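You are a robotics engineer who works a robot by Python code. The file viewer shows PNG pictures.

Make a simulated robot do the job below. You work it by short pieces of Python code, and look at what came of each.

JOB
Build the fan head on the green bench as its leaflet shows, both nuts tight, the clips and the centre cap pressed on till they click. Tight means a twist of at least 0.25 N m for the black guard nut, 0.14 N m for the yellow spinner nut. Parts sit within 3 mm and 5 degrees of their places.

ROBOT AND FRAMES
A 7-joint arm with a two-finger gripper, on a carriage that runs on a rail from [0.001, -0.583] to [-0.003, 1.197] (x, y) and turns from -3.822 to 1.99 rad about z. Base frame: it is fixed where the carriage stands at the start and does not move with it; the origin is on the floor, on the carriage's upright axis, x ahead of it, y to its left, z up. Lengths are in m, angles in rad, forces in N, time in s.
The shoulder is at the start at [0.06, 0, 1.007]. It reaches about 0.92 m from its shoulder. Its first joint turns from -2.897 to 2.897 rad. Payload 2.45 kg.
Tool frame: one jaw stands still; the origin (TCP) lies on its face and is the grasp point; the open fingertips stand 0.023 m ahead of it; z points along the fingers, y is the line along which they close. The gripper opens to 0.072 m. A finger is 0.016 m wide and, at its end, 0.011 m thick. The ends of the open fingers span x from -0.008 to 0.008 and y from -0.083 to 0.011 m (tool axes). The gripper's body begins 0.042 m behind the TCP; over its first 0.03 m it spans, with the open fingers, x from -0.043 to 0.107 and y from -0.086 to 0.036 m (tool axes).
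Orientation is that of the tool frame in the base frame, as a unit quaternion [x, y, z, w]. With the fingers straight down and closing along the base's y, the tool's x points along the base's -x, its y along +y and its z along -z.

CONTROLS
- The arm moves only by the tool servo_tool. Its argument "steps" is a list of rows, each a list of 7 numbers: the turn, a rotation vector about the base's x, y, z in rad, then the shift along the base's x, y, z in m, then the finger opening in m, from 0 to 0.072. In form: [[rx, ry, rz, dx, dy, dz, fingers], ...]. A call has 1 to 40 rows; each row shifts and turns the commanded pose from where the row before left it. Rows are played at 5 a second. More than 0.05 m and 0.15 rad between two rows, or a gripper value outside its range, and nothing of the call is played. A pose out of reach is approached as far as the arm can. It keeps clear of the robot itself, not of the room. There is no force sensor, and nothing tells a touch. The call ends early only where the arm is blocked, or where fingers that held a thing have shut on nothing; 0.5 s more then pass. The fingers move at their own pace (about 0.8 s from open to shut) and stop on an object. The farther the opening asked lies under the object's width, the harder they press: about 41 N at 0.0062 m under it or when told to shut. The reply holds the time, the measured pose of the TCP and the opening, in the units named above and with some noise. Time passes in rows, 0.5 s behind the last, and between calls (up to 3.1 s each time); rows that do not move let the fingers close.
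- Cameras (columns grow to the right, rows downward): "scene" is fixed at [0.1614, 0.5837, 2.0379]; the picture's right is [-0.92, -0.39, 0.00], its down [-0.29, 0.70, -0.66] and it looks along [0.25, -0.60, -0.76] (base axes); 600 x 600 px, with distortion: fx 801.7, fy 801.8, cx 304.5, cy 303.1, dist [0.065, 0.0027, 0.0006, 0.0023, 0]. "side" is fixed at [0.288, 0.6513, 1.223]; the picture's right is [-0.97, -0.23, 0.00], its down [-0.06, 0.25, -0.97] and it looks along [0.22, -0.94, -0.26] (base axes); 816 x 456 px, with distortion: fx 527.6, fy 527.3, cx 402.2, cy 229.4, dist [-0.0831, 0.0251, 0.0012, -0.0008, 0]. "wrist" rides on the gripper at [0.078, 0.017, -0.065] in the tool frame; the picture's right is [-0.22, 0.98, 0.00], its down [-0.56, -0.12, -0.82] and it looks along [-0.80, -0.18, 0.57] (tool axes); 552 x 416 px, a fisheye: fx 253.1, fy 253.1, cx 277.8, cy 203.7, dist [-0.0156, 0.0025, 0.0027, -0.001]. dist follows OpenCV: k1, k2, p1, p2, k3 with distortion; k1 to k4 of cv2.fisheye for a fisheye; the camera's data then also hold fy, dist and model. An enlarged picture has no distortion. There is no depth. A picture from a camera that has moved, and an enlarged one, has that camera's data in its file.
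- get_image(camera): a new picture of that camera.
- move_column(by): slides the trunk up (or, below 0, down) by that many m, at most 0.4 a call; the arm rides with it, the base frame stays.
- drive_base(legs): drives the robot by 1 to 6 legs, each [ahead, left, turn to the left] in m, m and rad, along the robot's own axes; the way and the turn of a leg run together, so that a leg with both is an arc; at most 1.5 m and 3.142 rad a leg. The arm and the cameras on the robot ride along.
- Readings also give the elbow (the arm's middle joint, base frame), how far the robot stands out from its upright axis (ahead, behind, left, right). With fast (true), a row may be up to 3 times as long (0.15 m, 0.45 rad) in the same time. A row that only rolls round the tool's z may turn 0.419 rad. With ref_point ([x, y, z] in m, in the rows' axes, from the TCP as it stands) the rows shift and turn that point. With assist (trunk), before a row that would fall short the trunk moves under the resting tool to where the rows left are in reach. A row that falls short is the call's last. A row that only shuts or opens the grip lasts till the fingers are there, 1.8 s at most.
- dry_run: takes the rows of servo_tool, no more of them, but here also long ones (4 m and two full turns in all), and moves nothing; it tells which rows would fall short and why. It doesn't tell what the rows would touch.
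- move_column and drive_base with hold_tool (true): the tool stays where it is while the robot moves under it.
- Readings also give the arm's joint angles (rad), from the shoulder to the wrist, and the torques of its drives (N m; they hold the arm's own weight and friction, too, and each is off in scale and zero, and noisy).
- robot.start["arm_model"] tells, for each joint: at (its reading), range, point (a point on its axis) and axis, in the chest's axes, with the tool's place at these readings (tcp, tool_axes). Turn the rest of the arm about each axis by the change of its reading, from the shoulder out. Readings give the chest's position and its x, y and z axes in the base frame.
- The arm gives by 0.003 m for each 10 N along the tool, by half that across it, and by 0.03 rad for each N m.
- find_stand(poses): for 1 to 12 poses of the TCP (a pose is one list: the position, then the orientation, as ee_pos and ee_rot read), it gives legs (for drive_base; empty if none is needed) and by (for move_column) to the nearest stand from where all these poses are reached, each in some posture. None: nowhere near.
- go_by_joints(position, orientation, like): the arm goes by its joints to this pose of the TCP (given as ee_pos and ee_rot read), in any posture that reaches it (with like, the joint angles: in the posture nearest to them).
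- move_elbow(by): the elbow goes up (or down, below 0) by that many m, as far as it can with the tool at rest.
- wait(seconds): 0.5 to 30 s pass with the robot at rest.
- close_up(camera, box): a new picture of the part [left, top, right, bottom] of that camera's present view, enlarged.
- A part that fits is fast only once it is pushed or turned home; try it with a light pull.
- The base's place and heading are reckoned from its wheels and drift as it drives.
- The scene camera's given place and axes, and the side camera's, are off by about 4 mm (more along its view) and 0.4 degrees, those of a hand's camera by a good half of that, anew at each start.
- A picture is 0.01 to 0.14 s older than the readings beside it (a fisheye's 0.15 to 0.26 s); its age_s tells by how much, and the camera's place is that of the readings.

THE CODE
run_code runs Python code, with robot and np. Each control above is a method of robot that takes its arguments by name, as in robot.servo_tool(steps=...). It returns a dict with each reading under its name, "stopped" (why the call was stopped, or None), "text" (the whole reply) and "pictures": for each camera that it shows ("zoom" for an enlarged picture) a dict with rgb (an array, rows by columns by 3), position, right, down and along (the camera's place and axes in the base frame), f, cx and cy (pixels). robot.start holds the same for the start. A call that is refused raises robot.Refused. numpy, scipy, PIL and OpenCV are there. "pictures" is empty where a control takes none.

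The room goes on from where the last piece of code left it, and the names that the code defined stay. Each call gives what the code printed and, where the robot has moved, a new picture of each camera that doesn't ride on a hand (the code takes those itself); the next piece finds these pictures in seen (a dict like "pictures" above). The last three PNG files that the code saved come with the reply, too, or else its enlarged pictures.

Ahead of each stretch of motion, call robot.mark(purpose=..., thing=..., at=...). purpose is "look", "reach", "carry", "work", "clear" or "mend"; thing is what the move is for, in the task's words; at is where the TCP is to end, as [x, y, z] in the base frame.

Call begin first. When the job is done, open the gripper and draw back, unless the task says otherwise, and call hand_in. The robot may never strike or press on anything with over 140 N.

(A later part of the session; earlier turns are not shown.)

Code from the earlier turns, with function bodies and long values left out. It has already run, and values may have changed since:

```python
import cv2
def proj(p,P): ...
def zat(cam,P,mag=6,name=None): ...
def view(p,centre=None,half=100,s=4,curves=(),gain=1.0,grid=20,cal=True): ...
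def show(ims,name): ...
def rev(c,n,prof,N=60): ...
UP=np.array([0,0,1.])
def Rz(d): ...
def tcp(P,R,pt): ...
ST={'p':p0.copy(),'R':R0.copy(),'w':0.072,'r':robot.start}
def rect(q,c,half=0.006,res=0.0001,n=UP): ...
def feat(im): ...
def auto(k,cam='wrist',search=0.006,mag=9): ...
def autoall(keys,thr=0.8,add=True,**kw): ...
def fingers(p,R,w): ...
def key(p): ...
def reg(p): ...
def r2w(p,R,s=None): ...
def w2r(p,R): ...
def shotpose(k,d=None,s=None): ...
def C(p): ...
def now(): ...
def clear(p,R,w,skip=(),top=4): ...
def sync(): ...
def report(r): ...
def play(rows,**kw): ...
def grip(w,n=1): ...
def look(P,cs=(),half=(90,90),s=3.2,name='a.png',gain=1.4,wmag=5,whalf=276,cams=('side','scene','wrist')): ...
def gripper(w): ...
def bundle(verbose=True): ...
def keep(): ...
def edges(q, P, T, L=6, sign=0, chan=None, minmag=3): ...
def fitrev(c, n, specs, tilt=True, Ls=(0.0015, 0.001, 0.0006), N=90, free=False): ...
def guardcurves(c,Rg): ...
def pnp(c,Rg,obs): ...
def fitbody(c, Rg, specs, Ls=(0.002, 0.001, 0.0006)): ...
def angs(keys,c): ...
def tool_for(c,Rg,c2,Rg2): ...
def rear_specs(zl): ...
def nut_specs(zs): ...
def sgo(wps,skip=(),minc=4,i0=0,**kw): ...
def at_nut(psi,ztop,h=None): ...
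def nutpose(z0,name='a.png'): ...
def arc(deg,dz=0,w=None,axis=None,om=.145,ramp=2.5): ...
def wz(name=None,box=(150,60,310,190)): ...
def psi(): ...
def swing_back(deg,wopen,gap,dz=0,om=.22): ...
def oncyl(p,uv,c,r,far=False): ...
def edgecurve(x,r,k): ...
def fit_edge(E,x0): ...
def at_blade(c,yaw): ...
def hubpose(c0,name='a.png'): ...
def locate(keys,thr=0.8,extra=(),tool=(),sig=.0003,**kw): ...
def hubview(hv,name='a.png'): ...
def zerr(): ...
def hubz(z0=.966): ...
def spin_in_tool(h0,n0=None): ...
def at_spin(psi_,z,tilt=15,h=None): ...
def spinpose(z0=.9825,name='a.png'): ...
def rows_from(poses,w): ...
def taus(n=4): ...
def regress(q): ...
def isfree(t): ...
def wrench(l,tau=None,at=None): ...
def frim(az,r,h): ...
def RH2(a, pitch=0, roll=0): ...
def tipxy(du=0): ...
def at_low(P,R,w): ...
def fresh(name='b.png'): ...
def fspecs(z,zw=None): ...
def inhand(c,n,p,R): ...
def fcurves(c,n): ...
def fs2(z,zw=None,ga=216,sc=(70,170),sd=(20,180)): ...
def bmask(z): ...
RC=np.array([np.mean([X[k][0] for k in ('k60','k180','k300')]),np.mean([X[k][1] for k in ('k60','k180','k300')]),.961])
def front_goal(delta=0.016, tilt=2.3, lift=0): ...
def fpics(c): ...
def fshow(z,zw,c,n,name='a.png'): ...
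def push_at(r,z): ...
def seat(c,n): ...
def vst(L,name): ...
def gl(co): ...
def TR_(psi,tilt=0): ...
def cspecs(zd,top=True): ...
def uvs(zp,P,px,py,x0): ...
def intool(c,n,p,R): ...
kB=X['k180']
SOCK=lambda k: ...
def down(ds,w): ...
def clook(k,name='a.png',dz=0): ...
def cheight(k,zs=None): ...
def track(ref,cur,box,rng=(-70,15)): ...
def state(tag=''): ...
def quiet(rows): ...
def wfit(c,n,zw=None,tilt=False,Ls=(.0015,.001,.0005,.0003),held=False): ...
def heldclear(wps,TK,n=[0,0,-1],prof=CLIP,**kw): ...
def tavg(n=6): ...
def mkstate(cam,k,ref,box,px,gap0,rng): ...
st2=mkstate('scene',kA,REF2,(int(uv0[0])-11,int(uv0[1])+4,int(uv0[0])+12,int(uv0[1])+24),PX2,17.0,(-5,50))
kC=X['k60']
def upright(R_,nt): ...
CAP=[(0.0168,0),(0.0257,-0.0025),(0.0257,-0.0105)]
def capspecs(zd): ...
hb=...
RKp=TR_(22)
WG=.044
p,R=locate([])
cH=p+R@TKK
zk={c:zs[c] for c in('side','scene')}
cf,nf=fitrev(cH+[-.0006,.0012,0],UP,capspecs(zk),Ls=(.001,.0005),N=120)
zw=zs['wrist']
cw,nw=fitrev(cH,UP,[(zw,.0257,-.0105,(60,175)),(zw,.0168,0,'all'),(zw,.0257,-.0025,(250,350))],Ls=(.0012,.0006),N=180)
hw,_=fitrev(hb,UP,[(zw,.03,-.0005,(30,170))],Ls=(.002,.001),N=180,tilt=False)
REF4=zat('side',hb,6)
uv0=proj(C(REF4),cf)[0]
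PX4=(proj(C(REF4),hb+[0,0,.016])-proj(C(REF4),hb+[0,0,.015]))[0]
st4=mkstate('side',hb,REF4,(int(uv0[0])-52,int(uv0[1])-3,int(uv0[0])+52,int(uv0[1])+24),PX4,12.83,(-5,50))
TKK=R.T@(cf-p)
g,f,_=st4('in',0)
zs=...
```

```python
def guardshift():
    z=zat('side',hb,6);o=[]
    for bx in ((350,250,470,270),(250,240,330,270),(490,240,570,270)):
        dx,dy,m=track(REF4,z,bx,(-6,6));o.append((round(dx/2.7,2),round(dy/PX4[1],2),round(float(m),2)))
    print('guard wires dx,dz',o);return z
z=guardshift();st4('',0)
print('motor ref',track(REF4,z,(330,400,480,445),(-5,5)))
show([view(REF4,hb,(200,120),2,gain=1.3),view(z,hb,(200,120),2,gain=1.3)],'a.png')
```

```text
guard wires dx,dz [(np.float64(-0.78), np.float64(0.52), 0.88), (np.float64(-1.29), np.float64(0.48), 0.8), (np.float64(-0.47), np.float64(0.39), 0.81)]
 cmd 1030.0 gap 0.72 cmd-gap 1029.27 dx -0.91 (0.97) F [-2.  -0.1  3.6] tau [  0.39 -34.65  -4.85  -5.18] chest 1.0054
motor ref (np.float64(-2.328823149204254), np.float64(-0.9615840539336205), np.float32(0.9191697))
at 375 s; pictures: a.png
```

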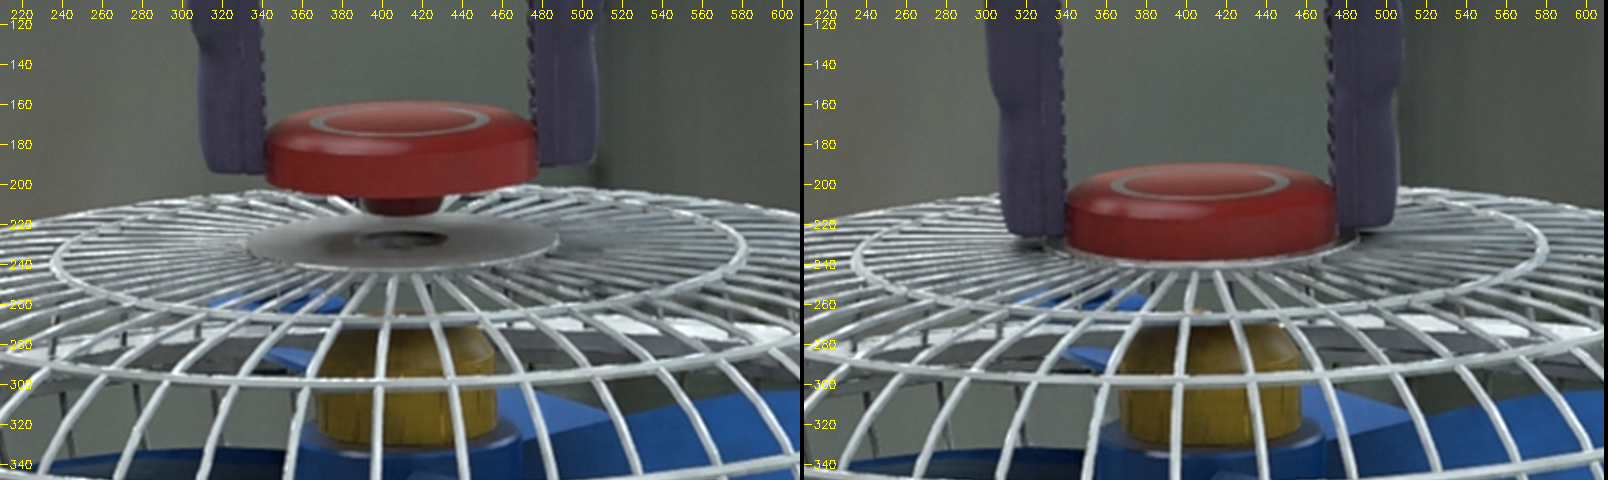

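```python
pend=np.array([.43,-.53,1.14])
robot.mark(purpose='clear',thing='centre cap',at=list(map(float,pend)))
quiet([[0,0,0,-.0005,0,-.001,WG],[0,0,0,0,0,-.0015,WG],[0,0,0,0,0,0,.068]])
q0=tcp(hb+UP*.0107,RKp,TKK);ST['p']=q0.copy();ty=RKp[:,1]
sgo([(q0+ty*.004+[0,0,.0005],RKp,.068,.003),(q0+ty*.005+[0,0,.03],RKp,.068,.012),(q0+[-.03,-.01,.08],RKp,.068,.025),(pend,RKp,.068,.032)],minc=1)
zf={c:zat(c,RC+[0,0,.0],4.6 if c=='side' else 3.3) for c in('side','scene')}
show([view(zf['side'],RC,(390,170),1.4,grid=0,gain=1.2),view(zf['scene'],RC,(285,230),1.3,grid=0,gain=1.1)],'a.png')
guardshift();st4('released',0)
zk={c:zat(c,hb,8) for c in('side','scene')}
cf,nf=fitrev(hb+UP*.0107,UP,capspecs(zk),Ls=(.001,.0005),N=120);print('cap vs axis',(cf-RC)*1000)
for k in (kB,kC):
    cheight(k);zz={c:zat(c,k,10) for c in('side','scene')};c_,n_=fitrev(k+UP*.0148,UP,[s for z in zz.values() for s in ((z,.0143,-.0146,'near'),(z,.0143,-.0125,'far'),(z,.0061,0,'far'),(z,.0071,-.001,'near'))],Ls=(.0008,.0005));print('clip',(c_-k)*1000)
st2('far clip',0)
```

```text
clearance [((2.4, 'fix', 'front'), 0), ((2.4, 'fix', 'front'), 0.5)]
t 379.7 stop None pos [ 0.43   -0.5291  1.1384] err mm [ 0.1  0.9 -0.2] [ 0.   0.9 -1.6] rot [ 0.03 -0.09  0.08] w 0.0674 
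  q [-1.29, 0.134, -1.269, 1.916, -0.262, 1.405, 0.763] tau [0.58, -6.54, -0.95, -5.64, 0.06, 0.25, 0.0] chest z 1.0055
guard wires dx,dz [(np.float64(1.48), np.float64(0.06), 0.91), (np.float64(1.26), np.float64(0.02), 0.87), (np.float64(1.48), np.float64(0.03), 0.77)]
released cmd 1140.0 gap 0.19 cmd-gap 1139.81 dx 1.05 (0.79) F [ 2.1  1.2 -1.8] tau [ 0.58 -6.54 -0.95 -5.64] chest 1.0055
fit [ 0.6791 -0.4561  1.0138] tilt deg [-0.53  0.7 ] dr -0.0 median res mm 0.09 n 593
cap vs axis [-1.36082631  0.44005115 52.79901194]
flange 0.19 socket 0.00 mm
fit [ 0.5348 -0.4567  0.976 ] tilt deg [ 0.18 -0.02] dr -0.0 median res mm 0.108 n 327
clip [ 0.0531535   0.27083962 15.22199615]
flange 0.18 socket 0.00 mm
fit [ 0.7526 -0.3296  0.9763] tilt deg [0.31 0.19] dr 0.0 median res mm 0.117 n 327
clip [-0.23373063  0.43097219 15.41828595]
far clip cmd 1140.0 gap 0.96 cmd-gap 1139.04 dx 0.04 (0.72) F [ 2.1  1.2 -1.8] tau [ 0.58 -6.54 -0.95 -5.64] chest 1.0055
at 380 s; pictures: scene, side, a.png
```

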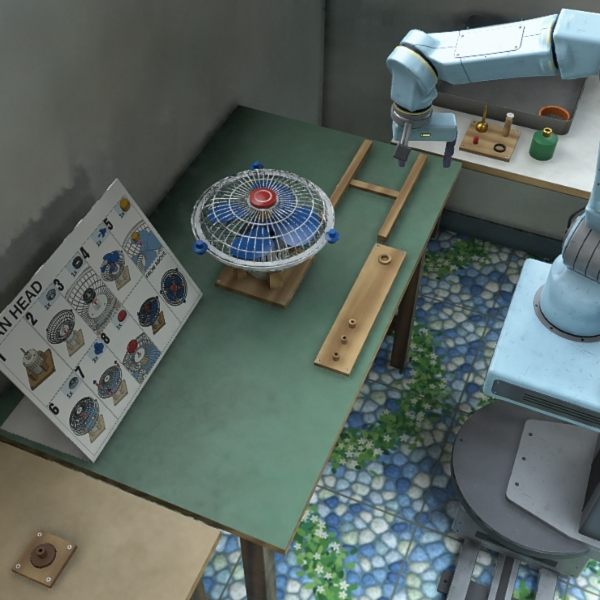

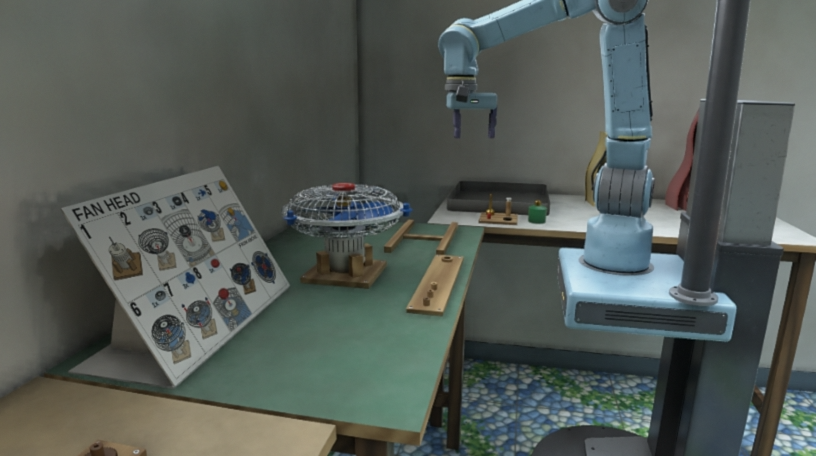

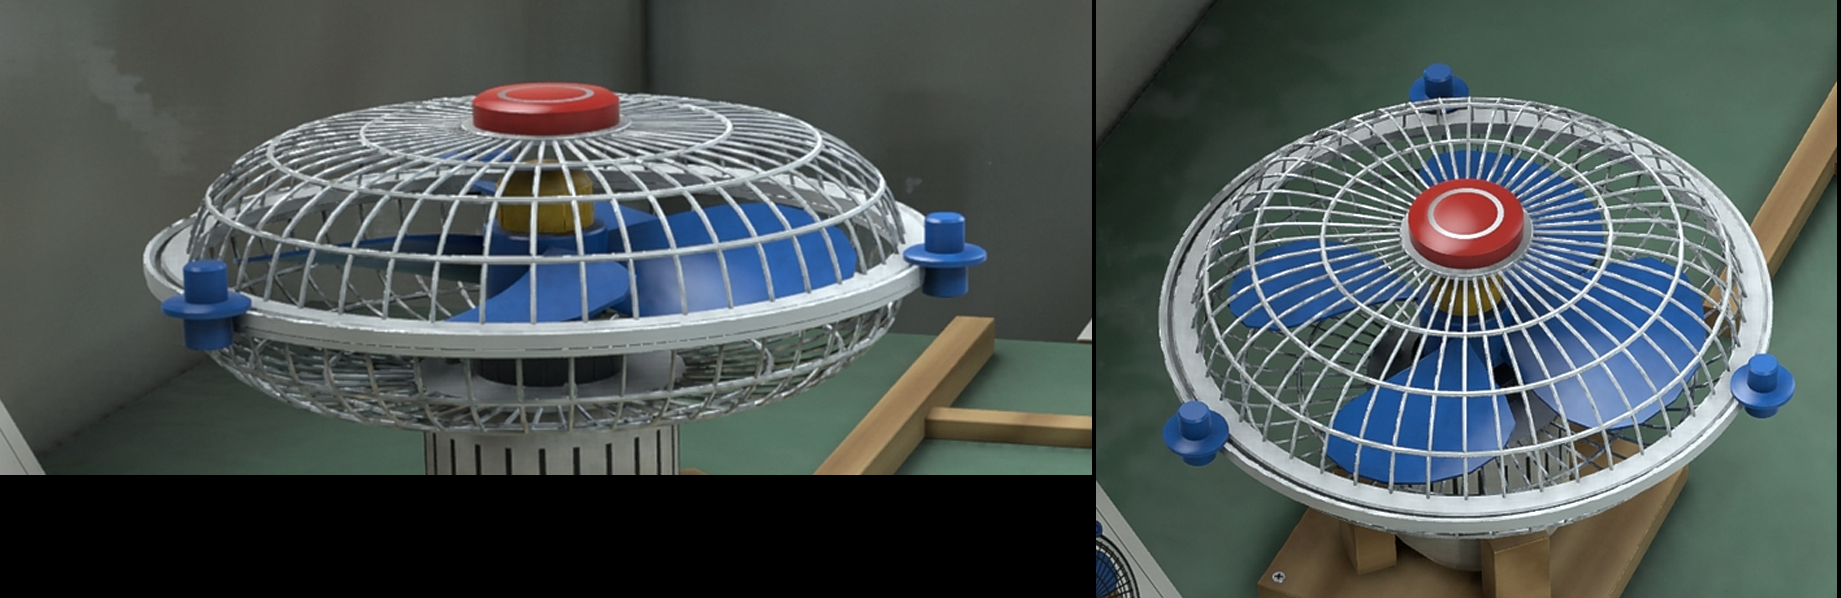

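```python
a=robot.start['pictures']['scene']['rgb'];b=robot.get_image(camera='scene')['pictures']['scene']['rgb']
a2=robot.start['pictures']['side']['rgb'];b2=robot.get_image(camera='side')['pictures']['side']['rgb']
up_=lambda im:cv2.resize(im,None,fx=3,fy=3,interpolation=cv2.INTER_CUBIC)
show([a,b],'a.png');show([up_(a2[110:270,400:700]),up_(b2[110:270,400:700])],'b.png')
```

```text
at 380 s; pictures: a.png, b.png
```

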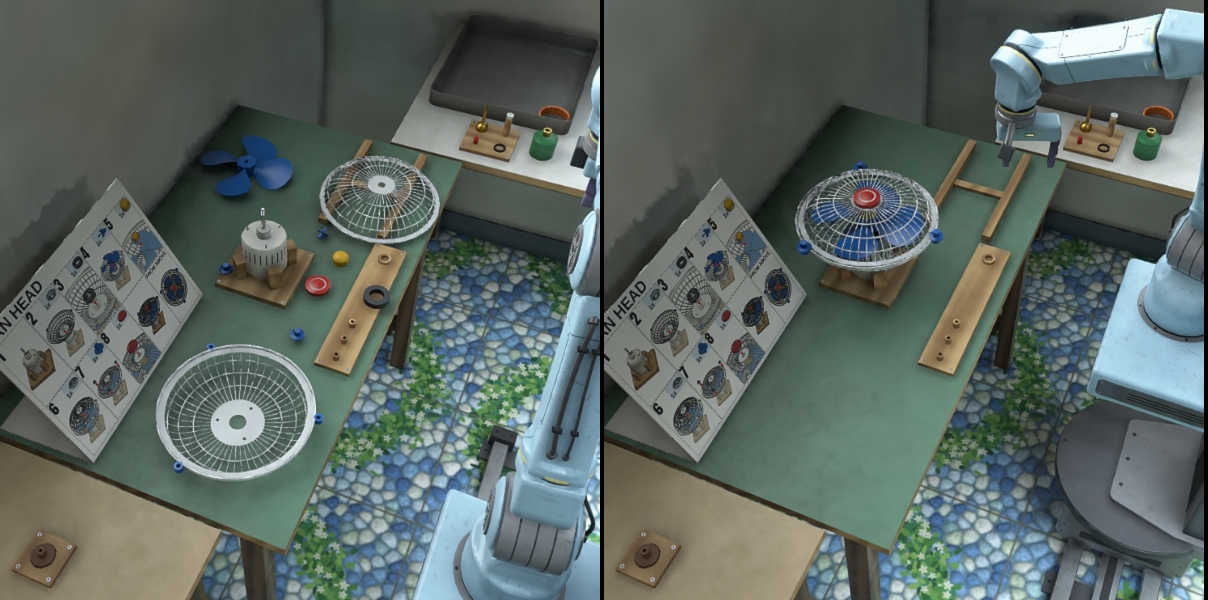

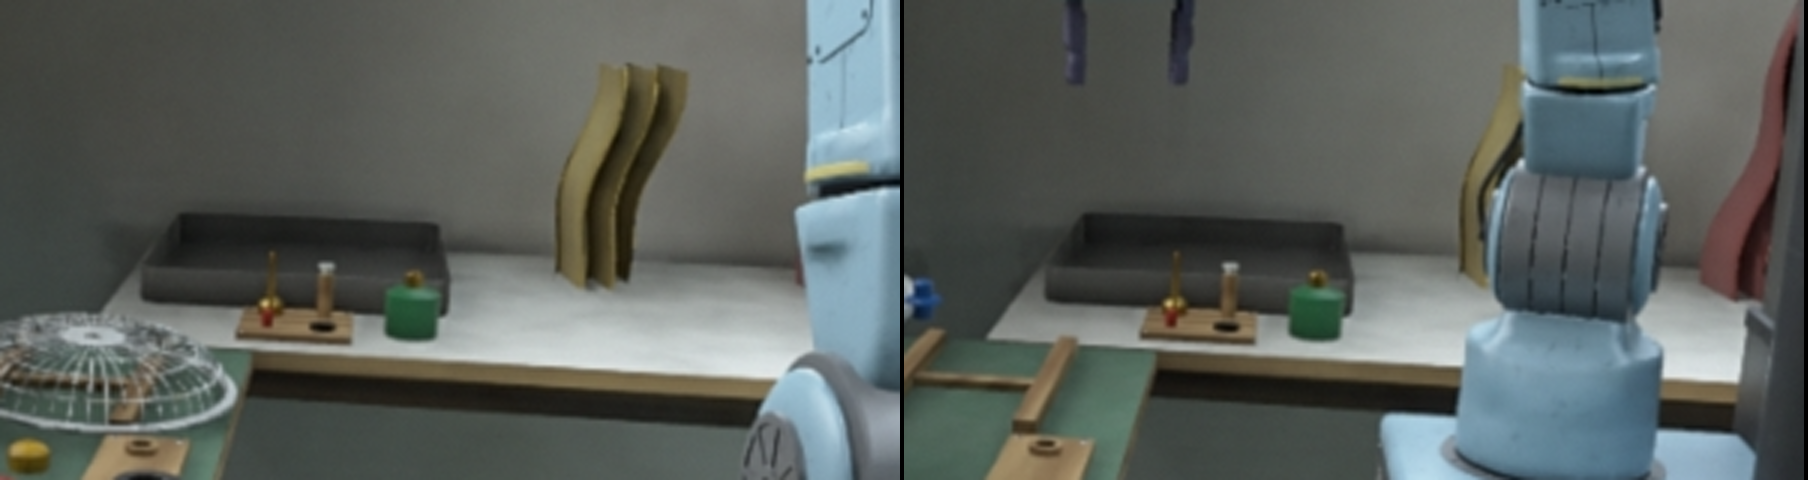

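Request:
hand_in()

```text
Handed in.
```

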